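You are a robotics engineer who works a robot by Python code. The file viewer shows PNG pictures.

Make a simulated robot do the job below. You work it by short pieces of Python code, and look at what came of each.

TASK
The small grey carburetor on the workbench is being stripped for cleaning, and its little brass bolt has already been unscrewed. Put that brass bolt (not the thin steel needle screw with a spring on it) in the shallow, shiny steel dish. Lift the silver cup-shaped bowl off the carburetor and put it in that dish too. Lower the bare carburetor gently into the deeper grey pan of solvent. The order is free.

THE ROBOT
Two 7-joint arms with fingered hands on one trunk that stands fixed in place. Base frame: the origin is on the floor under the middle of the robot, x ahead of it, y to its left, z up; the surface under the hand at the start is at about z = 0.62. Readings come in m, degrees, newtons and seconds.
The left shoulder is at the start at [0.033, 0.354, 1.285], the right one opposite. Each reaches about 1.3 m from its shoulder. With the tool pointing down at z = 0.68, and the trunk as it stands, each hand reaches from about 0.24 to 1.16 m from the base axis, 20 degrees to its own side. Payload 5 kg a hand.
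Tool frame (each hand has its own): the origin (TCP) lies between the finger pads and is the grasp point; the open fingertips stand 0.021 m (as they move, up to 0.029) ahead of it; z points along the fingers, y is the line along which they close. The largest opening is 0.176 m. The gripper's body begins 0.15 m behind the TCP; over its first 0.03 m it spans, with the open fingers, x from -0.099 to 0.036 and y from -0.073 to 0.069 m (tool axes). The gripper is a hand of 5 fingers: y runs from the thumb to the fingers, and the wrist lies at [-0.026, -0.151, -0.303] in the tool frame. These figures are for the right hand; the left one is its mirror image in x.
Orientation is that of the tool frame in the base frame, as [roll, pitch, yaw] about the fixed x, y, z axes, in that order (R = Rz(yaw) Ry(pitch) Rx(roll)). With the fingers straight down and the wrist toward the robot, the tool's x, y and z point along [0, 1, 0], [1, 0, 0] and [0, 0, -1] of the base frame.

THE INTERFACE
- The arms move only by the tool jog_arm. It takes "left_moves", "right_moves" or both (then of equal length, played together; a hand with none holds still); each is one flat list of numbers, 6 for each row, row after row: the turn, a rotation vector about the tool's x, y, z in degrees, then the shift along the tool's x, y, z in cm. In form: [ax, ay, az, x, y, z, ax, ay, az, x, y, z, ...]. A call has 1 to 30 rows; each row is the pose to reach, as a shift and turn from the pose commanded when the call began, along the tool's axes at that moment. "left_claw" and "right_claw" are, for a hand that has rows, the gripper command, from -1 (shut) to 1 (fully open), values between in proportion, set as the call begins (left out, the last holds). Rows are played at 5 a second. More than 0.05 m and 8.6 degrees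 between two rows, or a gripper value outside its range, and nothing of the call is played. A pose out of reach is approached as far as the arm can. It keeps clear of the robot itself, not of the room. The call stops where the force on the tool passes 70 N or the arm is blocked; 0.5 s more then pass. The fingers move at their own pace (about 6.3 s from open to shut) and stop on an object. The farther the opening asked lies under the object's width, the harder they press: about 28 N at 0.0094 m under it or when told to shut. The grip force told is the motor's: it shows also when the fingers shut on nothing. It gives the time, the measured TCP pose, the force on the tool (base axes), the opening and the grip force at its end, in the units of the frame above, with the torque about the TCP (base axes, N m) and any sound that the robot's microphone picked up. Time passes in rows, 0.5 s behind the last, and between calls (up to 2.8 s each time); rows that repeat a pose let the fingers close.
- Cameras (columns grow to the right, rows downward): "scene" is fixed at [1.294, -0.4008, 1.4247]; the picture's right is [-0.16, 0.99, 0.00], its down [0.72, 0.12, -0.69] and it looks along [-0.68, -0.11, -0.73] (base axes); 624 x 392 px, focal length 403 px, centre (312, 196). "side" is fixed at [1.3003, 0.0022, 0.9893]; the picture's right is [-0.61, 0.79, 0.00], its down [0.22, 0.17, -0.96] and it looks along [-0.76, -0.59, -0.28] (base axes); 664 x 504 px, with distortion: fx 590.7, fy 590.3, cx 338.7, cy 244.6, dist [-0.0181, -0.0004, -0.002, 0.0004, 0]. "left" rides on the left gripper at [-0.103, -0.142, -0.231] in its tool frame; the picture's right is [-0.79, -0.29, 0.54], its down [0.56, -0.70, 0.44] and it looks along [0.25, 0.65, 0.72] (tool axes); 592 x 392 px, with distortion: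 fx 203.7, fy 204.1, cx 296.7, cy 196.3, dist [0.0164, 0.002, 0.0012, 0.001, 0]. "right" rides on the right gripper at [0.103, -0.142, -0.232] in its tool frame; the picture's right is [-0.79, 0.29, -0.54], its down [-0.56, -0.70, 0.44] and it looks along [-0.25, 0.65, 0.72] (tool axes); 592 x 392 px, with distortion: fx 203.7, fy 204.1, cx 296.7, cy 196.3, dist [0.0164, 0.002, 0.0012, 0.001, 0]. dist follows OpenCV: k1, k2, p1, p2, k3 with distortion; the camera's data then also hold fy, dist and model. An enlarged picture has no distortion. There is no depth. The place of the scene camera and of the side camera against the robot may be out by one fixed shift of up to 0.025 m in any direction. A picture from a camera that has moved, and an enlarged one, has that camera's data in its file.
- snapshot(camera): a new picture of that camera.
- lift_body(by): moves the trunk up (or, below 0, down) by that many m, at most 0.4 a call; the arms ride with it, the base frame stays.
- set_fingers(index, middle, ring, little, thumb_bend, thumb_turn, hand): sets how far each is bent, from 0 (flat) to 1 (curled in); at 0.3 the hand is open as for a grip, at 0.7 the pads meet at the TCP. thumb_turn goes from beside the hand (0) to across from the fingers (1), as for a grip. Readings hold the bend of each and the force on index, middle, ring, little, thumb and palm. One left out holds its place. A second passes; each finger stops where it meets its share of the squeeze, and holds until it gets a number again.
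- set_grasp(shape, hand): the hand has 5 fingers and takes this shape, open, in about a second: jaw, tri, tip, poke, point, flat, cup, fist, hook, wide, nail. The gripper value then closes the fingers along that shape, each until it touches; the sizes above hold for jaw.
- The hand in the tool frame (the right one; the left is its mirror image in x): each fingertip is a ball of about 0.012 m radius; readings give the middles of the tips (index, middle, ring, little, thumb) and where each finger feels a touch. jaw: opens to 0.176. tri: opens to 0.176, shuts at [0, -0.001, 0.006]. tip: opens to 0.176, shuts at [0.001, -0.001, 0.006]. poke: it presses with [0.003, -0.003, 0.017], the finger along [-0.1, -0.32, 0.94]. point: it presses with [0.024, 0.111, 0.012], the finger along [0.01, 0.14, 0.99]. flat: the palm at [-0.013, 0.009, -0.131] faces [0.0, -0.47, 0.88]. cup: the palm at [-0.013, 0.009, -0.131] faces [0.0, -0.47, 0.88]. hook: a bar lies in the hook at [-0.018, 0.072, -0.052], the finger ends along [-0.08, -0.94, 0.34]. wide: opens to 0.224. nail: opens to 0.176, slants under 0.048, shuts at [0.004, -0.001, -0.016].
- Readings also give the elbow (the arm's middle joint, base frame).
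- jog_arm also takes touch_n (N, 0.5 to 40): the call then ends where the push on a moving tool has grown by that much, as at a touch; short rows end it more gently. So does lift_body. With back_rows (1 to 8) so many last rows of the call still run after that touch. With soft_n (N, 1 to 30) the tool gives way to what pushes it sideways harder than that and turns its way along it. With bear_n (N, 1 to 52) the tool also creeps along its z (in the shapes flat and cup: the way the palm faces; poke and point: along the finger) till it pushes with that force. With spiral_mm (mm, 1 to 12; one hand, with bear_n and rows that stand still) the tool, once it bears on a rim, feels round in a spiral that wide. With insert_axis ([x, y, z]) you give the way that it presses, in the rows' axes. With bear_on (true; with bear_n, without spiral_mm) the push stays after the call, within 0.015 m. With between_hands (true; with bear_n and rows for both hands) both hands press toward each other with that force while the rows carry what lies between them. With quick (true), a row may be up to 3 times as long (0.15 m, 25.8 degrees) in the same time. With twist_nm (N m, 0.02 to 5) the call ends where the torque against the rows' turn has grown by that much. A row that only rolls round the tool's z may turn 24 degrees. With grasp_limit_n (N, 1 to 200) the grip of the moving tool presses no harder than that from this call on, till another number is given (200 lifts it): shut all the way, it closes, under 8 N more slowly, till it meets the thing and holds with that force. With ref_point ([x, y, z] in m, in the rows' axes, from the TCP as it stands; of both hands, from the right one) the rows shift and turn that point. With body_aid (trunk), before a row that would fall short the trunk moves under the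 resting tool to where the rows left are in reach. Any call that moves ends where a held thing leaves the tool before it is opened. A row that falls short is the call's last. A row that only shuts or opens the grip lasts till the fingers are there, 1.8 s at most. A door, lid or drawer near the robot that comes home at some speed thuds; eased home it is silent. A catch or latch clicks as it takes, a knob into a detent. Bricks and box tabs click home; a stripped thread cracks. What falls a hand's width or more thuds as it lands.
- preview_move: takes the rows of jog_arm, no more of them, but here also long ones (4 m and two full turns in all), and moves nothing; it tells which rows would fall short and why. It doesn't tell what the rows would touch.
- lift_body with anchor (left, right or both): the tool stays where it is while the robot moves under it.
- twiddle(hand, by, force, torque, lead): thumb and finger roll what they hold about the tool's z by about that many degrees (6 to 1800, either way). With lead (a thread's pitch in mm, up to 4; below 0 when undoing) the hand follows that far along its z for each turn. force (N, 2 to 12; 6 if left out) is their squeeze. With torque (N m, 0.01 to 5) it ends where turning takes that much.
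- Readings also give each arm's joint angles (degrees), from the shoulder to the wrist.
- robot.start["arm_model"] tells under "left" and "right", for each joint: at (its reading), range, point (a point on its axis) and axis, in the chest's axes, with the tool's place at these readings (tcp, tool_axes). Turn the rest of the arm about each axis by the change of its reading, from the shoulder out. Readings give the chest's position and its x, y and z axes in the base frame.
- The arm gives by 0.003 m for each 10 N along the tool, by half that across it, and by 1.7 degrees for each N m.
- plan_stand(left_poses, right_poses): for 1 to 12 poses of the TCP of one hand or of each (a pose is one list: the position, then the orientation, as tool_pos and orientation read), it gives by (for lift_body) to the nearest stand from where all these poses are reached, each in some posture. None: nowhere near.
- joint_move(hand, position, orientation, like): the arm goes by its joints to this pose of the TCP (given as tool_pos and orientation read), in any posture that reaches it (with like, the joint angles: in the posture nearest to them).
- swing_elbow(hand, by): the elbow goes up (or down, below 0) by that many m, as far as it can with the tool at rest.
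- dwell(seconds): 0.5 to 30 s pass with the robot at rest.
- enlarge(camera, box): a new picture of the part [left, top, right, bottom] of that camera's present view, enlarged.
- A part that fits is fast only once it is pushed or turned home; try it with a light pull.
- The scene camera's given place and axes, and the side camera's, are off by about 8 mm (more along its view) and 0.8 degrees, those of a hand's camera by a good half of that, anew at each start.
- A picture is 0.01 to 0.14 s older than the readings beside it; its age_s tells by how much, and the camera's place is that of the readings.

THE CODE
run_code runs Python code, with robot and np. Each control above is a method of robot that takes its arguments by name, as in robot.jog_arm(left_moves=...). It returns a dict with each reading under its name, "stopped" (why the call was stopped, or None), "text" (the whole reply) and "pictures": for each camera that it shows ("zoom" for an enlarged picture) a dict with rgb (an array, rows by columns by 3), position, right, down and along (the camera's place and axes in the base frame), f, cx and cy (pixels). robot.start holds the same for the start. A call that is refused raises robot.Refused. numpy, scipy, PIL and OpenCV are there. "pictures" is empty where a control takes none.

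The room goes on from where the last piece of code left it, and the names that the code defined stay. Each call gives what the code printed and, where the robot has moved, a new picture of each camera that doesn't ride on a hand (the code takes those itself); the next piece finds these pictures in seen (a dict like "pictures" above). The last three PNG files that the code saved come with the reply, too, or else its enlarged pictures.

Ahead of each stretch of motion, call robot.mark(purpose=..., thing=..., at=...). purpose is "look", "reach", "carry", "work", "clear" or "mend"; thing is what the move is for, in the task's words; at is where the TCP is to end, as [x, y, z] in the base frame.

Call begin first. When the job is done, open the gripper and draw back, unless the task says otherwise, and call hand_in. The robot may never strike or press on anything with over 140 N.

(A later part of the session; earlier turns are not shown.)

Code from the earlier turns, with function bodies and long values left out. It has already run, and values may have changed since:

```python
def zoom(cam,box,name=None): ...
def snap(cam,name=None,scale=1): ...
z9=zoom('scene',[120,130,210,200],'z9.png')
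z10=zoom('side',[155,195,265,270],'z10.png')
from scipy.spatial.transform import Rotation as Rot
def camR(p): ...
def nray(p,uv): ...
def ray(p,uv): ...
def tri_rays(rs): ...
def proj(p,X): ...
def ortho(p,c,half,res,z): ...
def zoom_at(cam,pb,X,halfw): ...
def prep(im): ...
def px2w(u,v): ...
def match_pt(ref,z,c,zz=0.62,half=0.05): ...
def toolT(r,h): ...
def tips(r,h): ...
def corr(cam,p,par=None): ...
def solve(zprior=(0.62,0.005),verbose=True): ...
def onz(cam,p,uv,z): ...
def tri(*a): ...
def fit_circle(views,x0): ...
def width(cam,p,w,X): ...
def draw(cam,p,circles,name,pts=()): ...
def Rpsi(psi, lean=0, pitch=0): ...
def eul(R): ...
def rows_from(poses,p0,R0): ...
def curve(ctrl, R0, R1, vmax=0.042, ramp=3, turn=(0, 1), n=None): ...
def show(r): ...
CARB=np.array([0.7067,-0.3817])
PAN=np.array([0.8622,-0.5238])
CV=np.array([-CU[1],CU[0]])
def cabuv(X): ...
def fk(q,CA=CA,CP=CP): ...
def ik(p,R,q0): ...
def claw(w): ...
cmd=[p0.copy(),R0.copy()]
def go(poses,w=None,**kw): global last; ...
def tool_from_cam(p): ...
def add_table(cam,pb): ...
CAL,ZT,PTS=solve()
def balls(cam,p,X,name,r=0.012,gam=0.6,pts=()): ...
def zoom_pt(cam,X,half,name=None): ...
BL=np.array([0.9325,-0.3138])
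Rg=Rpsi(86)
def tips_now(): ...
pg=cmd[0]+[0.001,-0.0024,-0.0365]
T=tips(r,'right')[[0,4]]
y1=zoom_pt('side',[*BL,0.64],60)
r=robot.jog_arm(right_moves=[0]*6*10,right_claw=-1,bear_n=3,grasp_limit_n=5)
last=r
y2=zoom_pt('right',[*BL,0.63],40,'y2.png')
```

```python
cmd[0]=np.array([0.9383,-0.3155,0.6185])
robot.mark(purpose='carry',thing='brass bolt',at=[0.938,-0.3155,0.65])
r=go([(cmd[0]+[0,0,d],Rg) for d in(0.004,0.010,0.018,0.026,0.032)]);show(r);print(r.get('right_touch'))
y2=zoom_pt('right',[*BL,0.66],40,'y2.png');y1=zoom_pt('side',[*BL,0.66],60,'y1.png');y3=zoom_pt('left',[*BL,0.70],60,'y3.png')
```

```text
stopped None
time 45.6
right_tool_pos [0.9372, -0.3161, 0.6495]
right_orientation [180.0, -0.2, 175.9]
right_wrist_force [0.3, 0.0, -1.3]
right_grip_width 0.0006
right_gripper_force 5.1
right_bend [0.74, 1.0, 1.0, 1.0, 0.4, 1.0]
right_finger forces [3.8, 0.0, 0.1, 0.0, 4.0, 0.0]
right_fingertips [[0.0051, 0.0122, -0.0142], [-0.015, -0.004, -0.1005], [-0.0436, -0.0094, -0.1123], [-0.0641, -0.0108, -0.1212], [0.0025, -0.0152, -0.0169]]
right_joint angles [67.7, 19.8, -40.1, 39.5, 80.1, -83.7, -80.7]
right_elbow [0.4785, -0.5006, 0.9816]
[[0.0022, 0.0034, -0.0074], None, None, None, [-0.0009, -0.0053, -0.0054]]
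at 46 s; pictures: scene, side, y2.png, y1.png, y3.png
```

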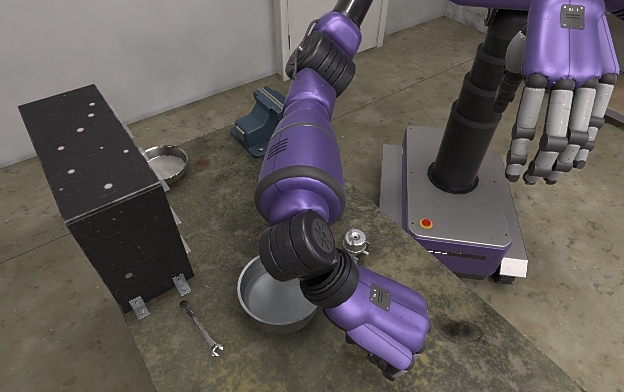

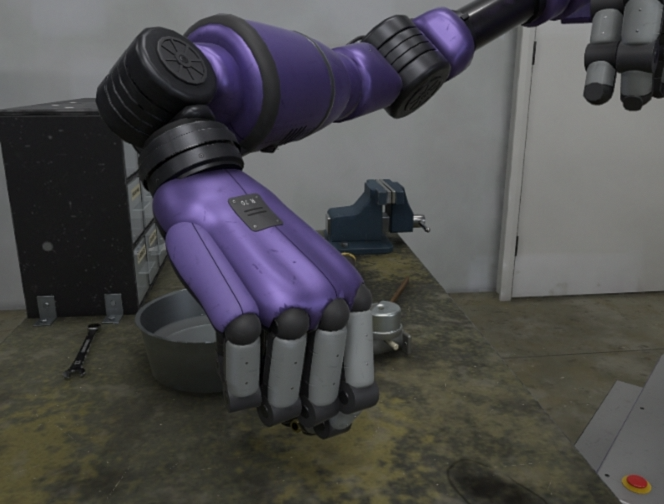

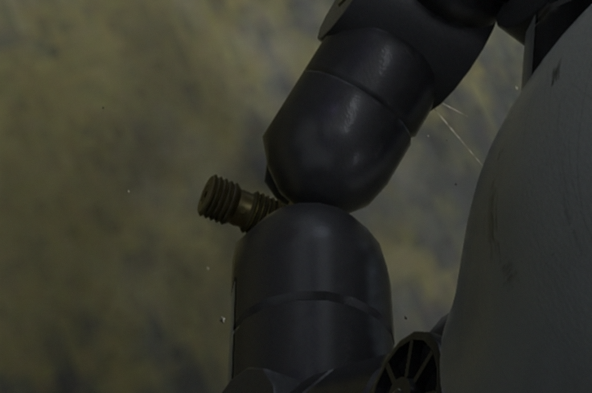

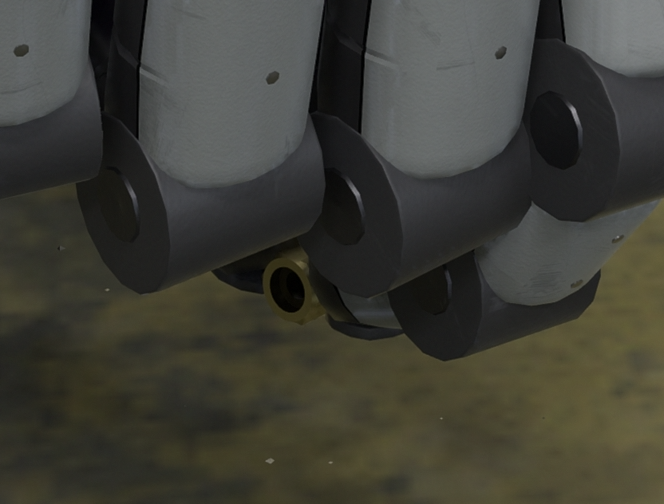

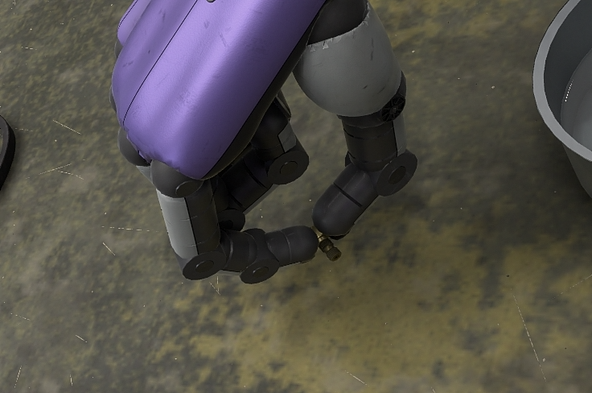

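```python
def on_toolx(cam,p,uv,x,r=None):
    pt,Rt=toolT(r or last,'right');o,d=ray(corr(cam,p),uv);o=Rt.T@(o-pt);d=Rt.T@d;return o+d*(x-o[0])/d[0]
for n,uv,x in(('DIP',(259,272),0.019),('PIP',(201,267),0.022),('MCP',(185,188),0.03),('thIP',(398,177),0.018),('thMCP',(393,108),0.02),('idx tip',(302,243),0.005),('th tip',(330,217),0.0025),('tail',(334,256),0.022)):print(n,on_toolx('left',y3,uv,x))
for n,uv,x in(('DIP',(430,292),-0.005),('PIP',(557,128),-0.003),('midPIP',(340,205),-0.03),('ringPIP',(119,205),-0.06),('head',(288,287),-0.003)):print(n,on_toolx('side',y1,uv,x))
```

```text
DIP [ 0.019   0.0435 -0.0288]
PIP [ 0.022   0.0704 -0.0649]
MCP [ 0.03    0.0542 -0.1359]
thIP [ 0.018  -0.0501 -0.0359]
thMCP [ 0.02   -0.0593 -0.0906]
idx tip [ 0.005   0.0123 -0.0141]
th tip [ 0.0025 -0.0094 -0.0186]
tail [ 0.022   0.0009 -0.0078]
DIP [-0.005   0.0338 -0.0226]
PIP [-0.003   0.0586 -0.0611]
midPIP [-0.03    0.0394 -0.0523]
ringPIP [-0.06    0.0245 -0.0598]
head [-0.003  -0.0012 -0.007 ]
at 46 s; pictures: none, as the robot has not moved
```

```python
dviews=[('scene',z9,[(310,85),(250,96),(200,118),(380,94),(425,124),(439,165),(425,205),(380,248),(320,273)]),('side',z10,[(112,222),(552,203),(340,159),(300,268),(200,175),(480,170),(450,254),(180,259)])]
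dish=fit_circle(dviews,[0.51,-0.94,0.66,0.075])[0];print(dish)
dfl=fit_circle([('scene',z9,[(330,143),(250,158),(400,160),(425,190),(290,146)]),('side',z10,[(350,244),(260,253),(440,248)])],[0.51,-0.94,0.63,0.065])[0];print(dfl)
DISH=dish[:2].copy();ZD=dfl[2]
def chain(*a,n=6):
    a=np.array(a,float);return np.vstack([np.linspace(p,q,n) for p,q in zip(a[:-1],a[1:])])
REST=np.vstack([chain((-0.018,0.045,-0.053,0.019),(-0.015,0.05,-0.13,0.02),(-0.02,-0.08,-0.22,0.045)),chain((-0.048,0.03,-0.06,0.019),(-0.045,0.04,-0.13,0.02)),chain((-0.075,0.025,-0.08,0.019),(-0.08,0.03,-0.14,0.022),(-0.05,-0.08,-0.22,0.045)),chain((-0.026,-0.09,-0.23,0.06),(-0.026,-0.151,-0.303,0.085)),chain((0.02,-0.12,-0.26,0.02),(0.103,-0.142,-0.232,0.035))])
def nailmodel(o=0):
    return np.vstack([chain((0.005,0.012+o,-0.014,0.012),(0.007,0.038+o,-0.025,0.015),(0.01,0.064+o*.6,-0.063,0.018),(0.018,0.05,-0.135,0.022)),chain((0.0025,-0.015-o,-0.017,0.0135),(0.003,-0.052-o,-0.034,0.018),(0.003,-0.062-o*.6,-0.089,0.022),(0.01,-0.06,-0.17,0.03)),REST])
def seg2(P,a,b):
    a=np.array(a);b=np.array(b);t=np.clip((P-a)@(b-a)/((b-a)@(b-a)),0,1);return np.linalg.norm(P-a-t[:,None]*(b-a),axis=1)
def box(P,lo,hi): return np.linalg.norm(np.maximum(np.maximum(np.array(lo)-P,P-np.array(hi)),0),axis=1)
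def clear(M,p,R):
    X=p+M[:,:3]@R.T;r=M[:,3];U=np.c_[cabuv(X),X[:,2]];o={}
    o['cab']=(np.minimum(box(U,(0,-.2,0),(.4,0,.92)),box(U,(.018,-.2,0.66),(.378,.018,.88)))-r).min()
    P=np.c_[np.linalg.norm(X[:,:2]-DISH,axis=1),X[:,2]]
    o['dishwall']=(seg2(P,(0.064,ZD),(0.072,dish[2]))-r).min();o['dishfloor']=(seg2(P,(0,ZD),(0.064,ZD))-r).min()
    P=np.c_[np.linalg.norm(X[:,:2]-PAN,axis=1),X[:,2]];o['pan']=(np.minimum(seg2(P,(0.073,.624),(0.0835,.691)),seg2(P,(0.0835,.691),(0.089,.691)))-r).min()
    o['vise']=(box(U,(-0.03,0.29,0),(0.2,0.55,0.755))-r).min()
    o['left']=(box(X,(0.47,-0.19,0.94),(0.79,0,1.3))-r).min()
    o['carb']=(box(X,(CARB[0]-.03,CARB[1]-.03,0),(CARB[0]+.03,CARB[1]+.03,.685))-r).min()
    return {k:round(float(v)*1e3,1) for k,v in o.items()}
def clear_path(M,path):
    c=[clear(M,*a) for a in path];return {k:min(a[k] for a in c) for k in c[0]}
print(cabuv(np.array([[0.2776,-0.5589],[0.3231,-0.6175],px2w(105,362),px2w(45,415)])))
bolt_t=np.array([0.002,-0.001,-0.007])
for psi,lean,pitch in((-105,15,-22),(-100,15,-22),(-100,12,-25),(-110,10,-22)):
  R=Rpsi(psi,lean,pitch);Ry=Rpsi(psi)
  for ox,oy in((0.008,0.02),(0.012,0.02),(0.012,0.024),(0.016,0.02)):
    p=np.array([*DISH,ZD+0.004])+Ry@[ox,oy,0]
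    print(psi,lean,pitch,ox,oy,clear(nailmodel(0.007),p,R),'bolt',np.round((cabuv(p+R@bolt_t)-cabuv(DISH))[0]*1e3),round((p+R@bolt_t)[2]-ZD,4))
```

```text
[ 0.5142 -0.9409  0.661   0.0748]
[ 0.5142 -0.9414  0.632   0.0637]
[[ 0.1291  0.5152]
 [ 0.1201  0.4416]
 [ 0.1067  0.3048]
 [-0.0531  0.3141]]
-105 15 -22 0.008 0.02 {'cab': 26.9, 'dishwall': -5.6, 'dishfloor': -4.1, 'pan': 243.5, 'vise': 10.8, 'left': 429.5, 'carb': 285.4} bolt [-10. -15.] 0.0104
-105 15 -22 0.012 0.02 {'cab': 22.9, 'dishwall': -6.0, 'dishfloor': -4.1, 'pan': 241.8, 'vise': 12.0, 'left': 430.6, 'carb': 284.4} bolt [ -8. -19.] 0.0104
-105 15 -22 0.012 0.024 {'cab': 22.9, 'dishwall': -2.8, 'dishfloor': -4.1, 'pan': 244.9, 'vise': 12.7, 'left': 434.4, 'carb': 287.8} bolt [-11. -21.] 0.0104
-105 15 -22 0.016 0.02 {'cab': 18.9, 'dishwall': -6.6, 'dishfloor': -4.1, 'pan': 240.1, 'vise': 13.2, 'left': 431.6, 'carb': 283.4} bolt [ -6. -22.] 0.0104
-100 15 -22 0.008 0.02 {'cab': 23.4, 'dishwall': -5.6, 'dishfloor': -4.1, 'pan': 247.6, 'vise': 7.0, 'left': 431.5, 'carb': 297.4} bolt [ -9. -16.] 0.0104
-100 15 -22 0.012 0.02 {'cab': 19.4, 'dishwall': -6.0, 'dishfloor': -4.1, 'pan': 245.4, 'vise': 8.1, 'left': 432.2, 'carb': 295.9} bolt [ -6. -20.] 0.0104
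-100 15 -22 0.012 0.024 {'cab': 19.3, 'dishwall': -2.8, 'dishfloor': -4.1, 'pan': 248.3, 'vise': 8.6, 'left': 436.1, 'carb': 299.2} bolt [-10. -22.] 0.0104
-100 15 -22 0.016 0.02 {'cab': 15.4, 'dishwall': -6.6, 'dishfloor': -4.1, 'pan': 243.3, 'vise': 8.9, 'left': 432.9, 'carb': 294.5} bolt [ -4. -23.] 0.0104
-100 12 -25 0.008 0.02 {'cab': 21.9, 'dishwall': -9.6, 'dishfloor': -7.6, 'pan': 228.8, 'vise': -0.5, 'left': 424.6, 'carb': 279.0} bolt [ -8. -16.] 0.0102
-100 12 -25 0.012 0.02 {'cab': 17.9, 'dishwall': -9.8, 'dishfloor': -7.6, 'pan': 226.7, 'vise': 0.4, 'left': 425.3, 'carb': 277.6} bolt [ -6. -20.] 0.0102
-100 12 -25 0.012 0.024 {'cab': 18.0, 'dishwall': -7.2, 'dishfloor': -7.6, 'pan': 229.7, 'vise': 1.1, 'left': 429.2, 'carb': 280.9} bolt [ -9. -22.] 0.0102
-100 12 -25 0.016 0.02 {'cab': 13.9, 'dishwall': -10.1, 'dishfloor': -7.6, 'pan': 224.6, 'vise': 1.4, 'left': 426.0, 'carb': 276.2} bolt [ -4. -23.] 0.0102
-110 10 -22 0.008 0.02 {'cab': 27.4, 'dishwall': -5.7, 'dishfloor': -4.2, 'pan': 234.3, 'vise': 31.4, 'left': 434.6, 'carb': 276.7} bolt [-11. -15.] 0.0104
-110 10 -22 0.012 0.02 {'cab': 23.4, 'dishwall': -6.2, 'dishfloor': -4.2, 'pan': 233.2, 'vise': 33.6, 'left': 435.9, 'carb': 276.4} bolt [ -9. -19.] 0.0104
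-110 10 -22 0.012 0.024 {'cab': 23.5, 'dishwall': -2.7, 'dishfloor': -4.2, 'pan': 236.6, 'vise': 34.1, 'left': 439.6, 'carb': 279.9} bolt [-13. -20.] 0.0104
-110 10 -22 0.016 0.02 {'cab': 19.4, 'dishwall': -7.0, 'dishfloor': -4.2, 'pan': 232.2, 'vise': 35.9, 'left': 437.3, 'carb': 276.1} bolt [ -8. -22.] 0.0104
at 46 s; pictures: none, as the robot has not moved
```

```python
for psi,lean,pitch in((-105,10,-16),(-110,10,-16),(-110,14,-16),(-110,10,-13)):
  R=Rpsi(psi,lean,pitch);Ry=Rpsi(psi)
  for ox,oy in((0.012,0.018),(0.012,0.021),(0.012,0.024),(0.017,0.021)):
    p=np.array([*DISH,ZD+0.002])+Ry@[ox,oy,0]
    print(psi,lean,pitch,ox,oy,clear(nailmodel(0.006),p,R),'bolt',np.round((cabuv(p+R@bolt_t)-cabuv(DISH))[0]*1e3),round((p+R@bolt_t)[2]-ZD,4))
Rd=Rpsi(-108,11,-16);pd=np.array([*DISH,ZD+0.002])+Rpsi(-108)@[0.013,0.022,0]
def curve2(ctrl,angs,n,ramp=4):
    # angs: list of (u, psi, lean, pitch) along the path
    from scipy.interpolate import PchipInterpolator
    base_=curve(ctrl,np.eye(3),np.eye(3),n=n,ramp=ramp)
    k=np.arange(n)+.5;v=np.minimum(1,np.minimum(k,n-k)/ramp);u=np.cumsum(v)/v.sum()
    A=np.array(angs,float);f=PchipInterpolator(A[:,0],A[:,1:])
    return [(p,Rpsi(*f(min(a,1)))) for (p,_),a in zip(base_,u)]
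def steps(path):
    P=[cmd]+list(path);return max(np.linalg.norm(a[0]-b[0]) for a,b in zip(P,P[1:])),max(np.degrees(Rot.from_matrix(a[1].T@b[1]).magnitude()) for a,b in zip(P,P[1:]))
pa=pd+[*(CV*0.015),0.055]
path=curve2([cmd[0],[0.93,-0.32,0.75],[0.72,-0.47,0.78],[0.55,-0.72,0.77],[pa[0],pa[1]+0.02,0.745],pa],[(0,86,0,0),(0.1,74,0,0),(0.5,-19,0,-3),(0.85,-94,9,-13),(1,-108,11,-16)],30,ramp=2)
print(steps(path),clear_path(nailmodel(),path))
CA=np.array(last['chest axes']).T;CP=np.array(last['chest position'])
fk.__defaults__=(CA,CP)
print(fk(last['right_joint angles'])[0],fk(last['right_joint angles'])[2][3],last['right_elbow'])
q=np.array(last['right_joint angles'])
for i,(p,R) in enumerate(path+[(pd,Rd)]):
    q,e=ik(p,R,q)
    if i%3==0:print(np.round(p,3),np.round(q),round(e,2),fk(q)[2][[3,5]].ravel())
print(robot.preview_move(right_moves=rows_from(path[1:]+[(pd,Rd)],*cmd))['text'])
```

```text
-105 10 -16 0.012 0.018 {'cab': 19.8, 'dishwall': -1.4, 'dishfloor': -0.7, 'pan': 256.3, 'vise': 48.3, 'left': 451.6, 'carb': 314.3} bolt [ -7. -19.] 0.0087
-105 10 -16 0.012 0.021 {'cab': 19.7, 'dishwall': 1.1, 'dishfloor': -0.7, 'pan': 258.7, 'vise': 48.9, 'left': 454.5, 'carb': 316.9} bolt [ -9. -20.] 0.0087
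-105 10 -16 0.012 0.024 {'cab': 19.8, 'dishwall': -0.1, 'dishfloor': -0.7, 'pan': 261.1, 'vise': 49.6, 'left': 457.3, 'carb': 319.5} bolt [-12. -22.] 0.0087
-105 10 -16 0.017 0.021 {'cab': 14.7, 'dishwall': 0.3, 'dishfloor': -0.7, 'pan': 256.9, 'vise': 50.9, 'left': 455.7, 'carb': 316.0} bolt [ -7. -25.] 0.0087
-110 10 -16 0.012 0.018 {'cab': 23.0, 'dishwall': -1.4, 'dishfloor': -0.7, 'pan': 257.0, 'vise': 54.9, 'left': 452.4, 'carb': 307.6} bolt [ -8. -18.] 0.0087
-110 10 -16 0.012 0.021 {'cab': 22.8, 'dishwall': 1.1, 'dishfloor': -0.7, 'pan': 259.5, 'vise': 55.5, 'left': 455.2, 'carb': 310.2} bolt [-11. -19.] 0.0087
-110 10 -16 0.012 0.024 {'cab': 22.8, 'dishwall': -0.1, 'dishfloor': -0.7, 'pan': 262.1, 'vise': 56.2, 'left': 458.0, 'carb': 312.8} bolt [-14. -21.] 0.0087
-110 10 -16 0.017 0.021 {'cab': 17.8, 'dishwall': 0.3, 'dishfloor': -0.7, 'pan': 258.3, 'vise': 57.9, 'left': 456.9, 'carb': 309.9} bolt [ -9. -24.] 0.0087
-110 14 -16 0.012 0.018 {'cab': 25.2, 'dishwall': -1.3, 'dishfloor': -0.7, 'pan': 263.1, 'vise': 42.9, 'left': 447.4, 'carb': 306.6} bolt [ -8. -18.] 0.0087
-110 14 -16 0.012 0.021 {'cab': 25.5, 'dishwall': 1.3, 'dishfloor': -0.7, 'pan': 265.5, 'vise': 43.5, 'left': 450.2, 'carb': 309.2} bolt [-11. -19.] 0.0087
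-110 14 -16 0.012 0.024 {'cab': 25.9, 'dishwall': 0.3, 'dishfloor': -0.7, 'pan': 268.0, 'vise': 44.1, 'left': 453.0, 'carb': 311.8} bolt [-14. -20.] 0.0087
-110 14 -16 0.017 0.021 {'cab': 20.5, 'dishwall': 0.6, 'dishfloor': -0.7, 'pan': 264.1, 'vise': 45.6, 'left': 451.9, 'carb': 308.7} bolt [ -9. -23.] 0.0087
-110 10 -13 0.012 0.018 {'cab': 22.7, 'dishwall': 2.2, 'dishfloor': 0.6, 'pan': 270.7, 'vise': 66.5, 'left': 462.9, 'carb': 325.0} bolt [ -9. -18.] 0.0088
-110 10 -13 0.012 0.021 {'cab': 22.9, 'dishwall': -0.3, 'dishfloor': 0.6, 'pan': 273.2, 'vise': 67.3, 'left': 465.7, 'carb': 327.6} bolt [-11. -19.] 0.0088
-110 10 -13 0.012 0.024 {'cab': 23.2, 'dishwall': -2.7, 'dishfloor': 0.6, 'pan': 275.7, 'vise': 68.0, 'left': 468.5, 'carb': 330.2} bolt [-14. -21.] 0.0088
-110 10 -13 0.017 0.021 {'cab': 18.0, 'dishwall': -1.4, 'dishfloor': 0.6, 'pan': 271.9, 'vise': 69.7, 'left': 467.4, 'carb': 327.2} bolt [ -9. -24.] 0.0088
(np.float64(0.03226358670360095), np.float64(9.299763833962468)) {'cab': 33.9, 'dishwall': 36.2, 'dishfloor': 56.0, 'pan': 61.6, 'vise': 47.7, 'left': 135.4, 'carb': 96.1}
[ 0.9275 -0.3164  0.6647] [ 0.4789 -0.5012  0.9847] [0.4785, -0.5006, 0.9816]
[ 0.938 -0.316  0.659] [ 70.  18. -40.  33.  80. -83. -83.] 0.0 [ 0.4903 -0.4833  0.9979  0.9509 -0.4683  0.9612]
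[ 0.912 -0.333  0.736] [ 64.  28. -38.  59.  78. -82. -58.] 0.0 [ 0.4432 -0.5659  0.9692  0.8929 -0.4848  1.0391]
[ 0.837 -0.387  0.763] [ 51.  41. -32.  87.  72. -76. -29.] 0.0 [ 0.3443 -0.6658  0.9334  0.7638 -0.523   1.065 ]
[ 0.762 -0.447  0.772] [ 37.  51. -24. 108.  58. -73.   5.] 0.0 [ 0.24   -0.735   0.9261  0.6319 -0.538   1.0722]
[ 0.695 -0.516  0.776] [ 23.  57. -14. 122.  41. -78.  36.] 0.0 [ 0.1584 -0.7695  0.9305  0.5317 -0.537   1.0728]
[ 0.636 -0.593  0.775] [ 11.  59.  -5. 129.  30. -89.  59.] 0.0 [ 0.1029 -0.7807  0.9302  0.4731 -0.5403  1.0677]
[ 0.586 -0.676  0.771] [   2.   56.    3.  131.   18. -101.   76.] 0.0 [ 0.0629 -0.7716  0.91    0.444  -0.5525  1.0531]
[ 0.547 -0.764  0.764] [  -1.   53.    7.  128.    8. -110.   89.] 0.0 [ 0.0455 -0.7559  0.887   0.4479 -0.5798  1.0311]
[ 0.524 -0.857  0.753] [  -1.   52.    9.  120.    2. -114.   97.] 0.0 [ 0.0456 -0.7495  0.8786  0.4754 -0.6368  1.0064]
[ 0.509 -0.944  0.719] [  -0.   51.   10.  109.   -2. -111.  102.] 0.0 [ 0.0482 -0.7457  0.8738  0.5004 -0.7075  0.9621]
[ 0.52  -0.966  0.634] [   2.   47.    5.   99.   -6. -104.  106.] 0.0 [ 0.059  -0.7238  0.8485  0.5206 -0.726   0.8738]
every row is in reach
right fingertips at the last pose, as now bent (base frame): [[0.52, -0.974, 0.651], [0.5, -0.925, 0.724], [0.473, -0.909, 0.728], [0.454, -0.899, 0.733], [0.526, -0.948, 0.646]]
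at 46 s; pictures: scene, side
```

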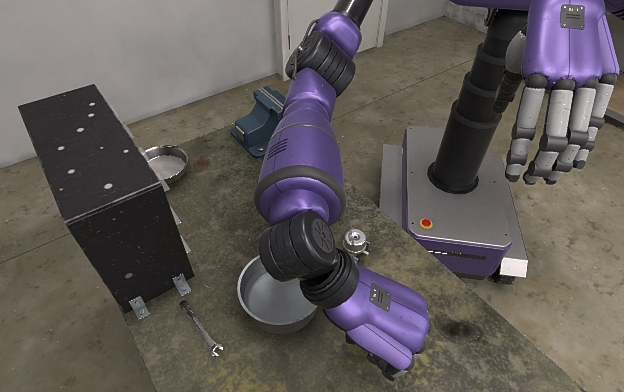

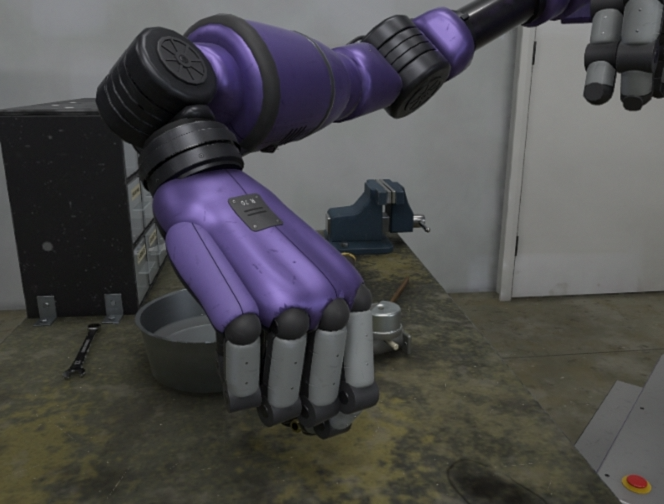

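```python
Rd=Rpsi(-106,10,-15);pd=np.array([*DISH,ZD+0.002])+Rpsi(-106)@[0.013,0.0205,0]
pa=pd+[*(CV*0.016),0.06]
path=curve2([cmd[0],[0.93,-0.32,0.75],[0.72,-0.47,0.775],[0.55,-0.72,0.76],[pa[0],pa[1]+0.02,0.74],pa],[(0,86,0,0),(0.08,75,0,0),(0.5,-17,0,-3),(0.88,-93,9,-13),(1,-104,10,-15)],30,ramp=2)
print(steps(path),clear_path(nailmodel(),path))
assert steps(path)[1]<8.6
robot.mark(purpose='carry',thing='brass bolt',at=[float(a) for a in pd])
r=go(path);show(r);print(r.get('right_touch'),pa,eul(path[-1][1]))
y2=zoom_pt('right',[*DISH,0.66],110,'y2.png');y1=zoom('side',[140,130,300,265],'y1.png')
```

```text
(np.float64(0.03186543774619866), np.float64(8.538178353416765)) {'cab': 31.3, 'dishwall': 40.5, 'dishfloor': 61.3, 'pan': 61.5, 'vise': 41.3, 'left': 138.0, 'carb': 92.8}
stopped None
time 52.6
right_tool_pos [0.5123, -0.9534, 0.6942]
right_orientation [165.0, -10.1, -13.7]
right_wrist_force [0.8, -0.3, -0.3]
right_grip_width 0.0006
right_gripper_force 5.2
right_bend [0.74, 1.0, 1.0, 1.0, 0.4, 1.0]
right_finger forces [3.7, 0.0, 0.0, 0.1, 4.0, 0.0]
right_fingertips [[0.0051, 0.0122, -0.0142], [-0.015, -0.004, -0.1005], [-0.0436, -0.0094, -0.1123], [-0.0641, -0.0108, -0.1212], [0.0025, -0.0152, -0.0169]]
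right_joint angles [-7.0, 59.9, 7.9, 109.2, 8.1, -106.4, 112.0]
right_elbow [0.0258, -0.7892, 0.9327]
[[0.0021, 0.0024, -0.0076], None, None, None, [-0.0014, -0.0051, -0.0065]] [ 0.5098 -0.9528  0.694 ] [165. -10. -14.]
at 53 s; pictures: scene, side, y2.png, y1.png
```

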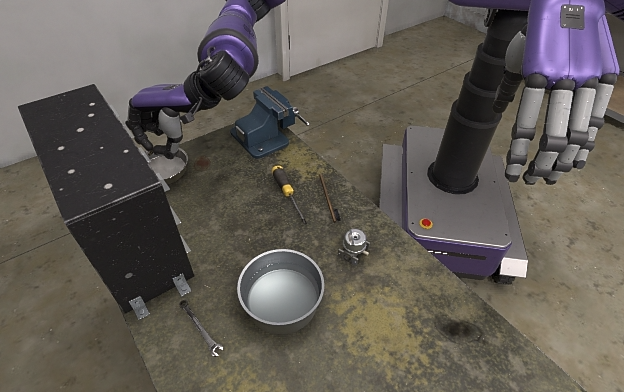

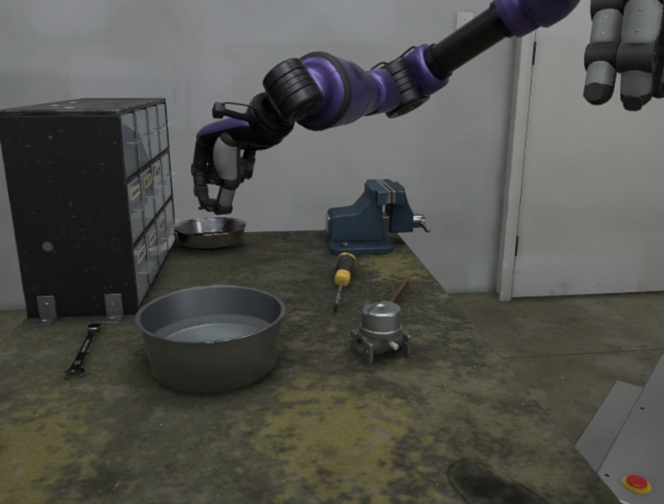

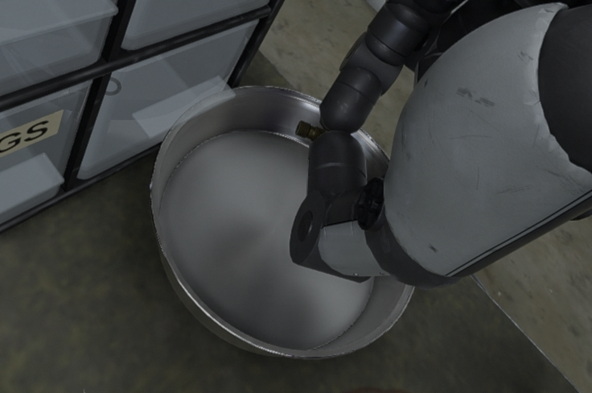

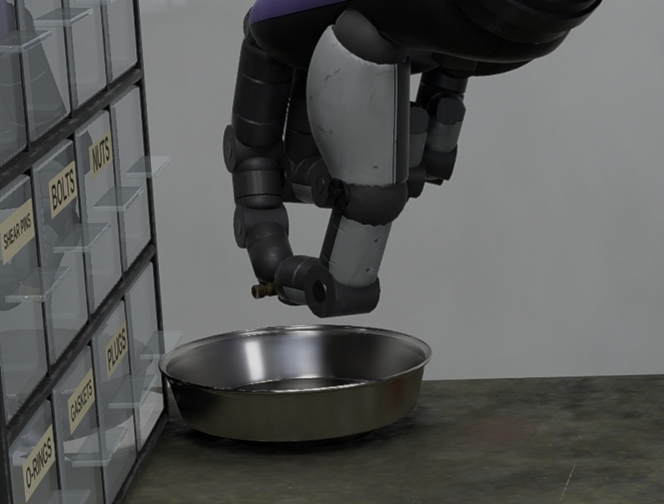

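```python
draw('right',y2,[dish,dfl],'d1.png')
rimpts=[(151,200),(165,137),(250,86),(300,94),(170,268),(230,337),(300,359),(370,342),(410,298)]
P=np.array([onz('right',y2,uv,dish[2]) for uv in rimpts])[:,:2]
def circ2(P):
    A=np.c_[2*P,np.ones(len(P))];s=np.linalg.lstsq(A,(P**2).sum(1),rcond=None)[0];return s[:2],np.sqrt(s[2]+s[:2]@s[:2])
print(circ2(P),tool_from_cam(y2)[0])
pt,Rt=toolT(last,'right')
for n,a,b_ in(('thumb hub',(306,222),(319,291)),('bolt tail',(298,128),(253,292))):
    X,e=tri(('right',y2,a),('side',y1,b_));print(n,X,e,Rt.T@(X-pt))
balls('side',y1,tips(last,'right')[[0,4]],'b1.png')
```

```text
(array([ 0.5149, -0.9405]), np.float64(0.07513076438604495)) [ 0.51   -0.9522  0.6931]
thumb hub [ 0.5317 -0.8987  0.7078] [0.5 0.5] [ 0.0082 -0.0525 -0.0269]
bolt tail [ 0.5304 -0.9546  0.699 ] [0.2 0.2] [ 0.0185 -0.0026 -0.0023]
at 53 s; pictures: d1.png, b1.png
```

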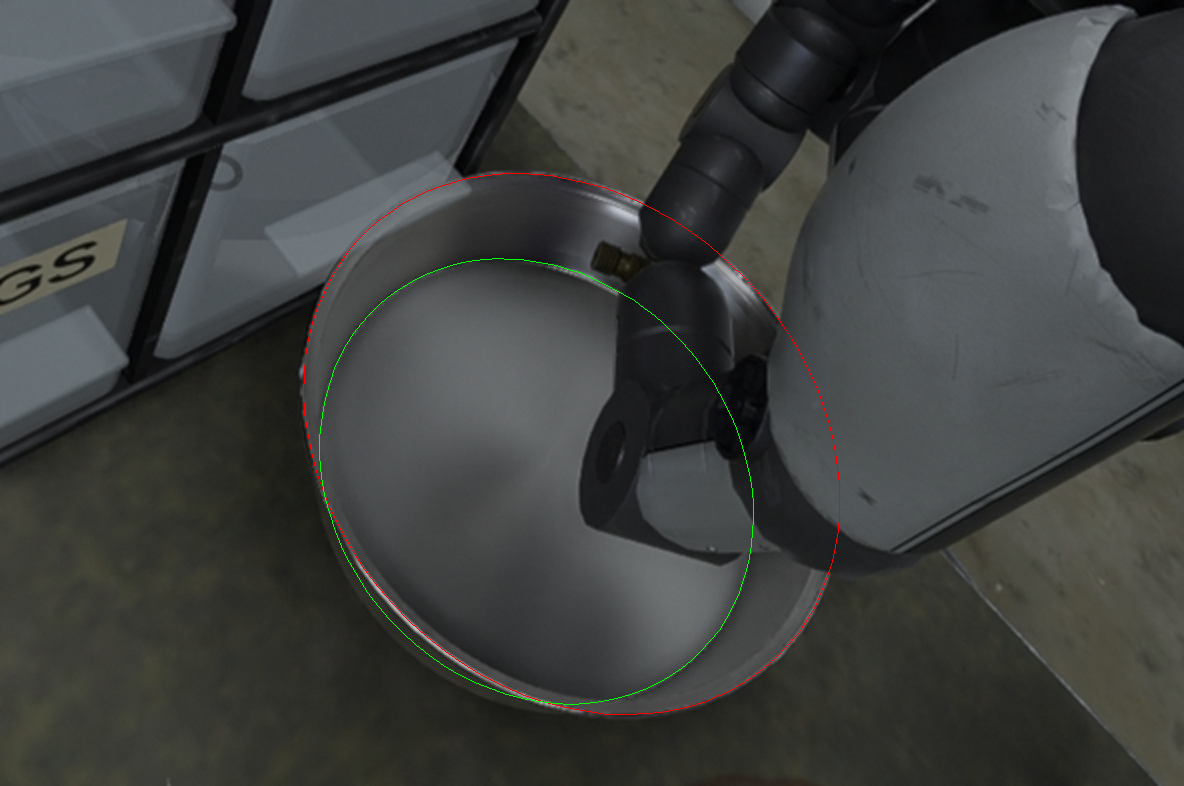

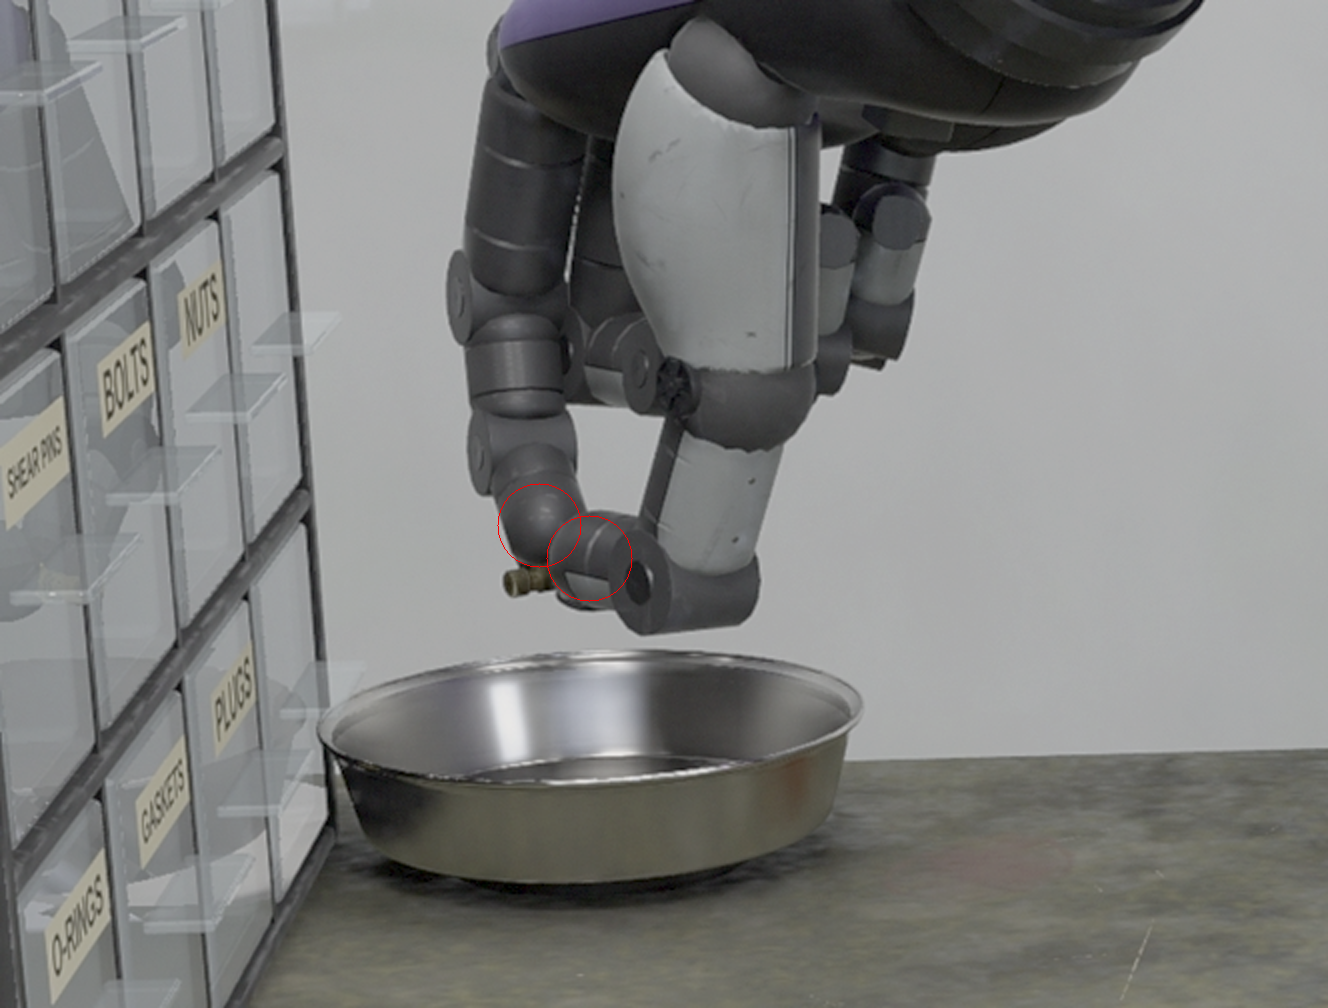

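```python
pd=np.array([*DISH,ZD+0.0025])+Rpsi(-106)@[0.014,0.020,0]
robot.mark(purpose='carry',thing='brass bolt',at=[float(a) for a in pd])
path=curve([cmd[0],pd+[0,0,0.04],pd+[0,0,0.025],pd],cmd[1],Rd,n=14,ramp=2,turn=(0,0.5))
print(clear_path(nailmodel(),path))
r=go(path,touch_n=2.5);show(r);print(r.get('right_touch'),pd)
y2=zoom_pt('right',[*DISH,0.65],100,'y2.png');y1=zoom('side',[150,150,280,265],'y1.png');y3=zoom('scene',[120,130,210,200],'y3.png')
```

```text
{'cab': 18.1, 'dishwall': 6.2, 'dishfloor': 1.8, 'pan': 261.9, 'vise': 55.3, 'left': 444.0, 'carb': 320.2}
stopped stopped in row 14 (right hand): the force on the tool changed by as much as was asked; the commanded pose now lies on the row's line, as far along as the tool got
time 56.2
right_tool_pos [0.5232, -0.9644, 0.6363]
right_orientation [165.0, -10.1, -16.1]
right_wrist_force [0.2, 0.3, 0.7]
right_grip_width 0.0005
right_gripper_force 4.8
right_bend [0.74, 1.0, 1.0, 1.0, 0.4, 1.0]
right_finger forces [3.8, 0.0, 0.1, 0.0, 4.8, 0.0]
right_fingertips [[0.0051, 0.0122, -0.0142], [-0.015, -0.004, -0.1005], [-0.0436, -0.0094, -0.1123], [-0.0641, -0.0108, -0.1212], [0.0025, -0.0152, -0.0169]]
right_joint angles [-1.7, 56.6, 1.6, 102.0, 4.8, -103.4, 113.9]
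right_elbow [0.0462, -0.7718, 0.9078]
[[0.002, 0.0033, -0.0085], None, None, None, [-0.001, -0.005, -0.0063]] [ 0.5222 -0.964   0.6345]
at 56 s; pictures: scene, side, y2.png, y1.png, y3.png
```

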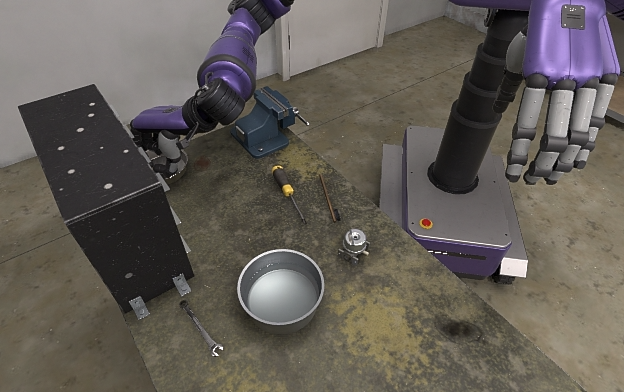

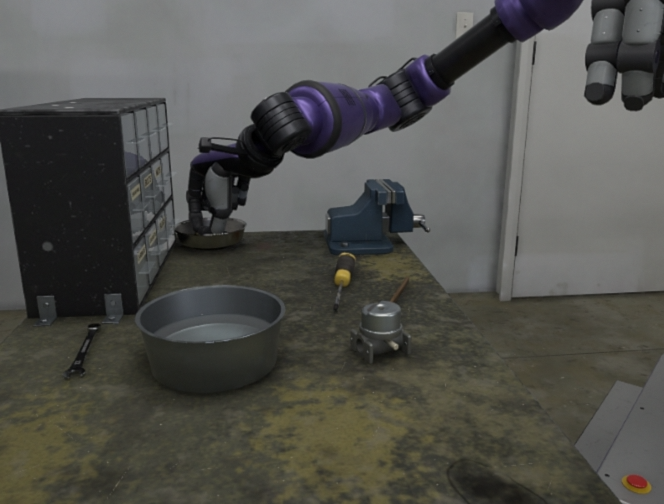

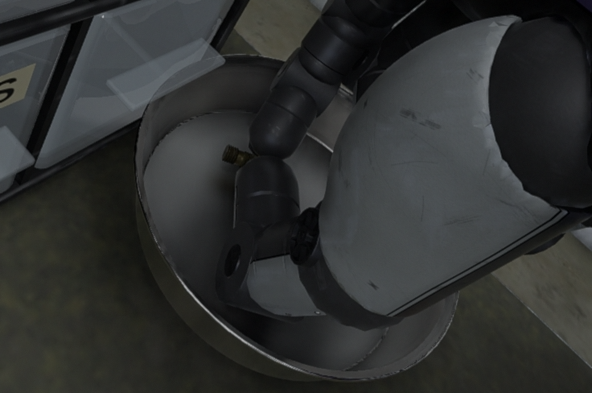

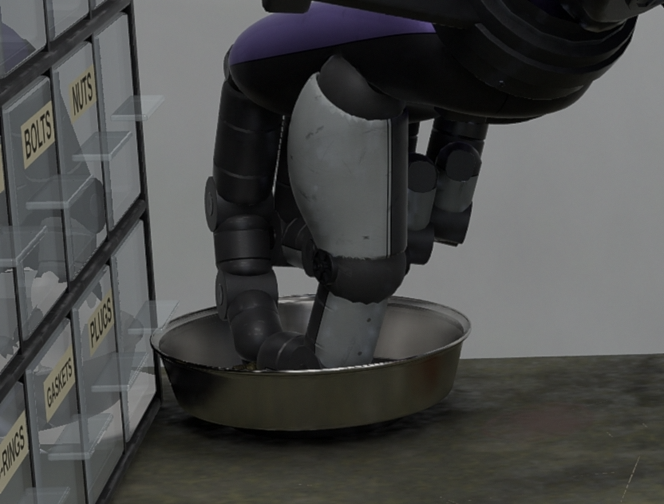

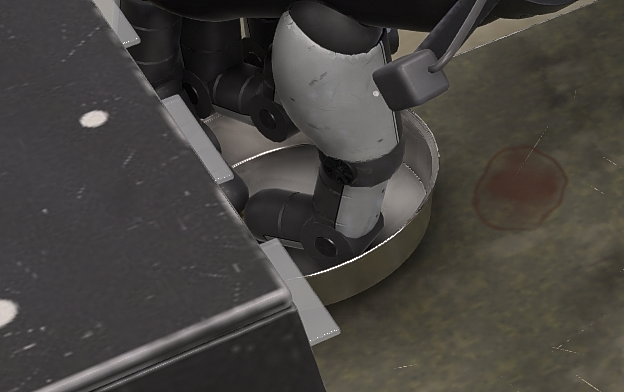

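```python
cmd[:]=[np.array([0.5226,-0.9642,0.6358]),Rd]
robot.mark(purpose='clear',thing='brass bolt',at=[0.512,-0.945,0.73])
r=go([(cmd[0]+[0,0,d],Rd) for d in(0,0,0.0005,0.001)],w=0.014);show(r);print(r.get('right_touch'),[l for l in r['text'].split('\n') if 'sound' in l])
y2=zoom_pt('right',[*DISH,0.65],100,'y2.png')
```

```text
stopped None
time 58.2
right_tool_pos [0.5233, -0.964, 0.6383]
right_orientation [165.1, -10.1, -16.1]
right_wrist_force [0.6, 0.5, 1.1]
right_grip_width 0.0159
right_gripper_force 0.0
right_bend [0.72, 0.93, 0.95, 0.96, 0.38, 1.0]
right_finger forces [0.1, 0.1, 0.1, 0.1, 0.9, 0.0]
right_fingertips [[0.0046, 0.0212, -0.0131], [-0.0163, -0.007, -0.0828], [-0.0432, -0.0115, -0.0972], [-0.063, -0.0144, -0.1093], [0.0037, -0.0228, -0.0156]]
right_joint angles [-2.0, 56.7, 1.9, 102.1, 4.9, -103.4, 113.8]
right_elbow [0.0438, -0.7718, 0.907]
[None, None, None, None, [-0.0053, -0.0621, -0.0124]] []
at 58 s; pictures: scene, side, y2.png
```

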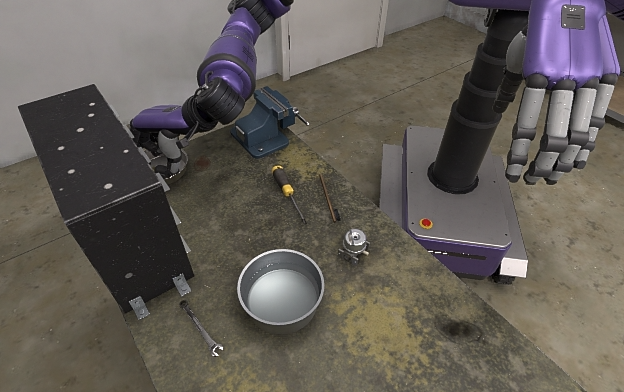

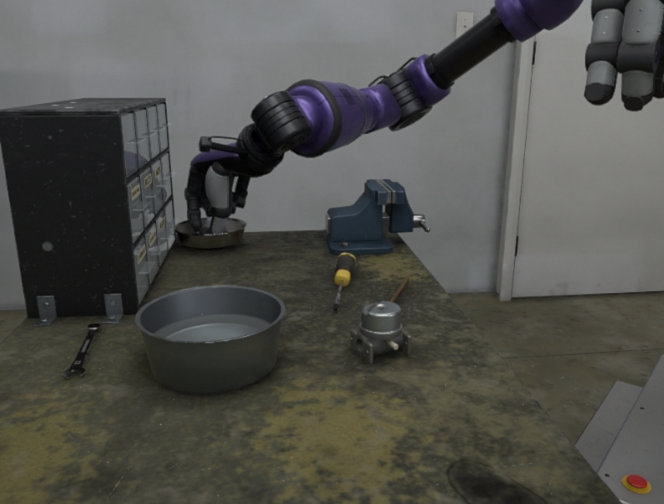

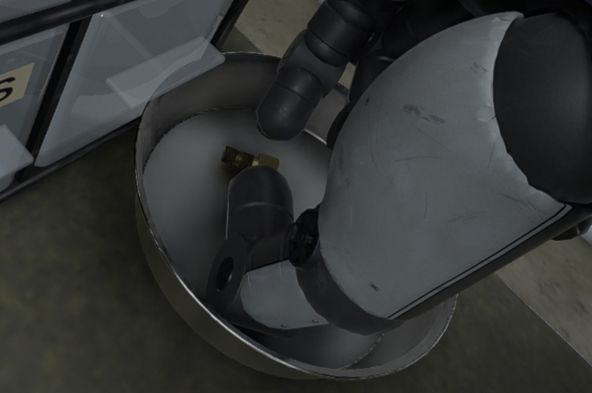

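```python
CARB=PTS['hole'][:2].copy()
pm=np.array([0.55,-0.76,0.765])
path=curve2([cmd[0],cmd[0]+[-0.003,0.003,0.085],[0.515,-0.87,0.755],pm],[(0,-106,10,-15),(0.22,-106,10,-15),(1,-68,0,0)],14,ramp=4)
print(steps(path),clear_path(nailmodel(0.008),path[1:]),[clear(nailmodel(0.008),*a)['dishwall'] for a in path[:6]])
robot.mark(purpose='clear',thing='brass bolt',at=[float(a) for a in pm])
r=go(path);print(r['stopped'],r['right_tool_pos'])
assert not r['stopped']
robot.mark(purpose='reach',thing='silver cup-shaped bowl',at=[float(CARB[0]),float(CARB[1]),0.677])
r=robot.set_grasp(shape='tri',hand='right');last=r;show(r)
ph=np.array([*CARB,0.72])+Rpsi(-15)@[0.003,0,0]
path=curve2([cmd[0],[0.64,-0.53,0.775],[ph[0]-0.005,ph[1]-0.015,0.76],ph],[(0,-68,0,0),(0.9,-15,0,0),(1,-15,0,0)],18,ramp=4)
print(steps(path),clear_path(nailmodel(0.04),path))
r=go(path,w=0.072);show(r);print(ph)
```

```text
(np.float64(0.028623199654166365), np.float64(7.494305546160592)) {'cab': 18.6, 'dishwall': 6.3, 'dishfloor': 16.4, 'pan': 270.3, 'vise': 52.9, 'left': 354.7, 'carb': 328.0} [2.0, 6.3, 16.2, 36.7, 58.1, 73.5]
None [0.5503, -0.7617, 0.7659]
stopped None
time 62.5
right_tool_pos [0.5503, -0.7616, 0.7657]
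right_orientation [179.9, -0.1, 22.1]
right_wrist_force [0.4, 0.6, 0.0]
right_grip_width 0.1632
right_gripper_force 0.0
right_bend [0.31, 0.35, 0.95, 0.96, 0.32, 0.97]
right_finger forces [0.1, 0.0, 0.0, 0.0, 0.0, 0.1]
right_fingertips [[0.019, 0.0978, 0.0065], [-0.0185, 0.0877, 0.007], [-0.0432, -0.0115, -0.0972], [-0.063, -0.0144, -0.1093], [0.0013, -0.0985, 0.0048]]
right_joint angles [-5.3, 64.2, 12.9, 125.7, 30.5, -104.4, 85.6]
right_elbow [0.0392, -0.807, 0.972]
(np.float64(0.031000052243169735), np.float64(6.606374001687683)) {'cab': 60.8, 'dishwall': 129.5, 'dishfloor': 158.9, 'pan': 68.8, 'vise': 36.3, 'left': 17.1, 'carb': 41.8}
stopped None
time 67.3
right_tool_pos [0.7086, -0.3789, 0.7222]
right_orientation [-179.7, 0.1, 75.0]
right_wrist_force [0.4, 0.6, -0.4]
right_grip_width 0.0715
right_gripper_force 0.1
right_bend [0.53, 0.53, 0.95, 0.96, 0.54, 1.0]
right_finger forces [0.1, 0.0, 0.0, 0.0, 0.0, 0.0]
right_fingertips [[0.0152, 0.0475, 0.0071], [-0.0146, 0.0488, 0.0067], [-0.0433, -0.0126, -0.0965], [-0.063, -0.0144, -0.1093], [0.0, -0.0504, 0.006]]
right_joint angles [33.3, 42.7, -32.6, 123.7, 22.1, -95.8, 56.6]
right_elbow [0.2478, -0.6783, 0.8595]
[ 0.7075 -0.3783  0.72  ]
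at 67 s; pictures: scene, side
```

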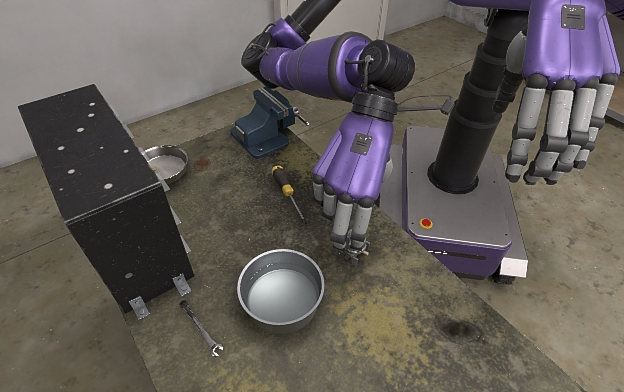

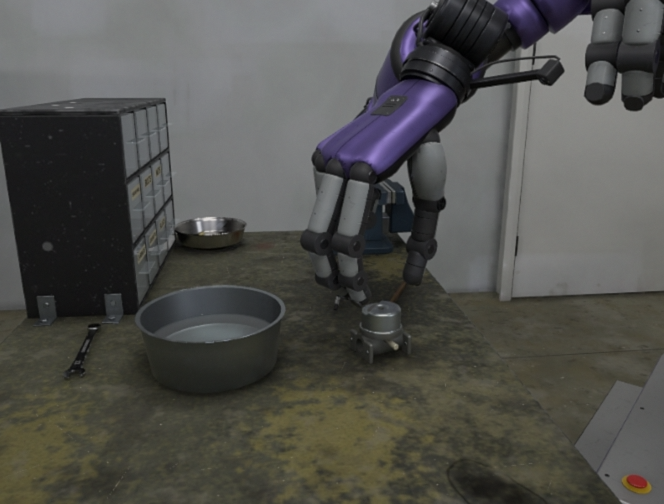

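```python
y1=zoom_pt('side',[*CARB,0.72],110);y2=zoom_pt('right',[*CARB,0.69],75)
T=tips_now();print(T,tool_from_cam(y2)[0]);T=T[[0,1,4]]
balls('side',y1,T,'b1.png',pts=[PTS['hole']]);balls('right',y2,T,'b2.png',pts=[PTS['hole']])
y3=zoom('scene',[120,130,210,200],'y3.png')
```

```text
[[ 0.758 -0.376  0.714]
 [ 0.752 -0.405  0.714]
 [ 0.685 -0.417  0.818]
 [ 0.678 -0.435  0.83 ]
 [ 0.66  -0.365  0.715]] [ 0.7069 -0.3786  0.7219]
at 67 s; pictures: scene, side, b1.png, b2.png, y3.png
```

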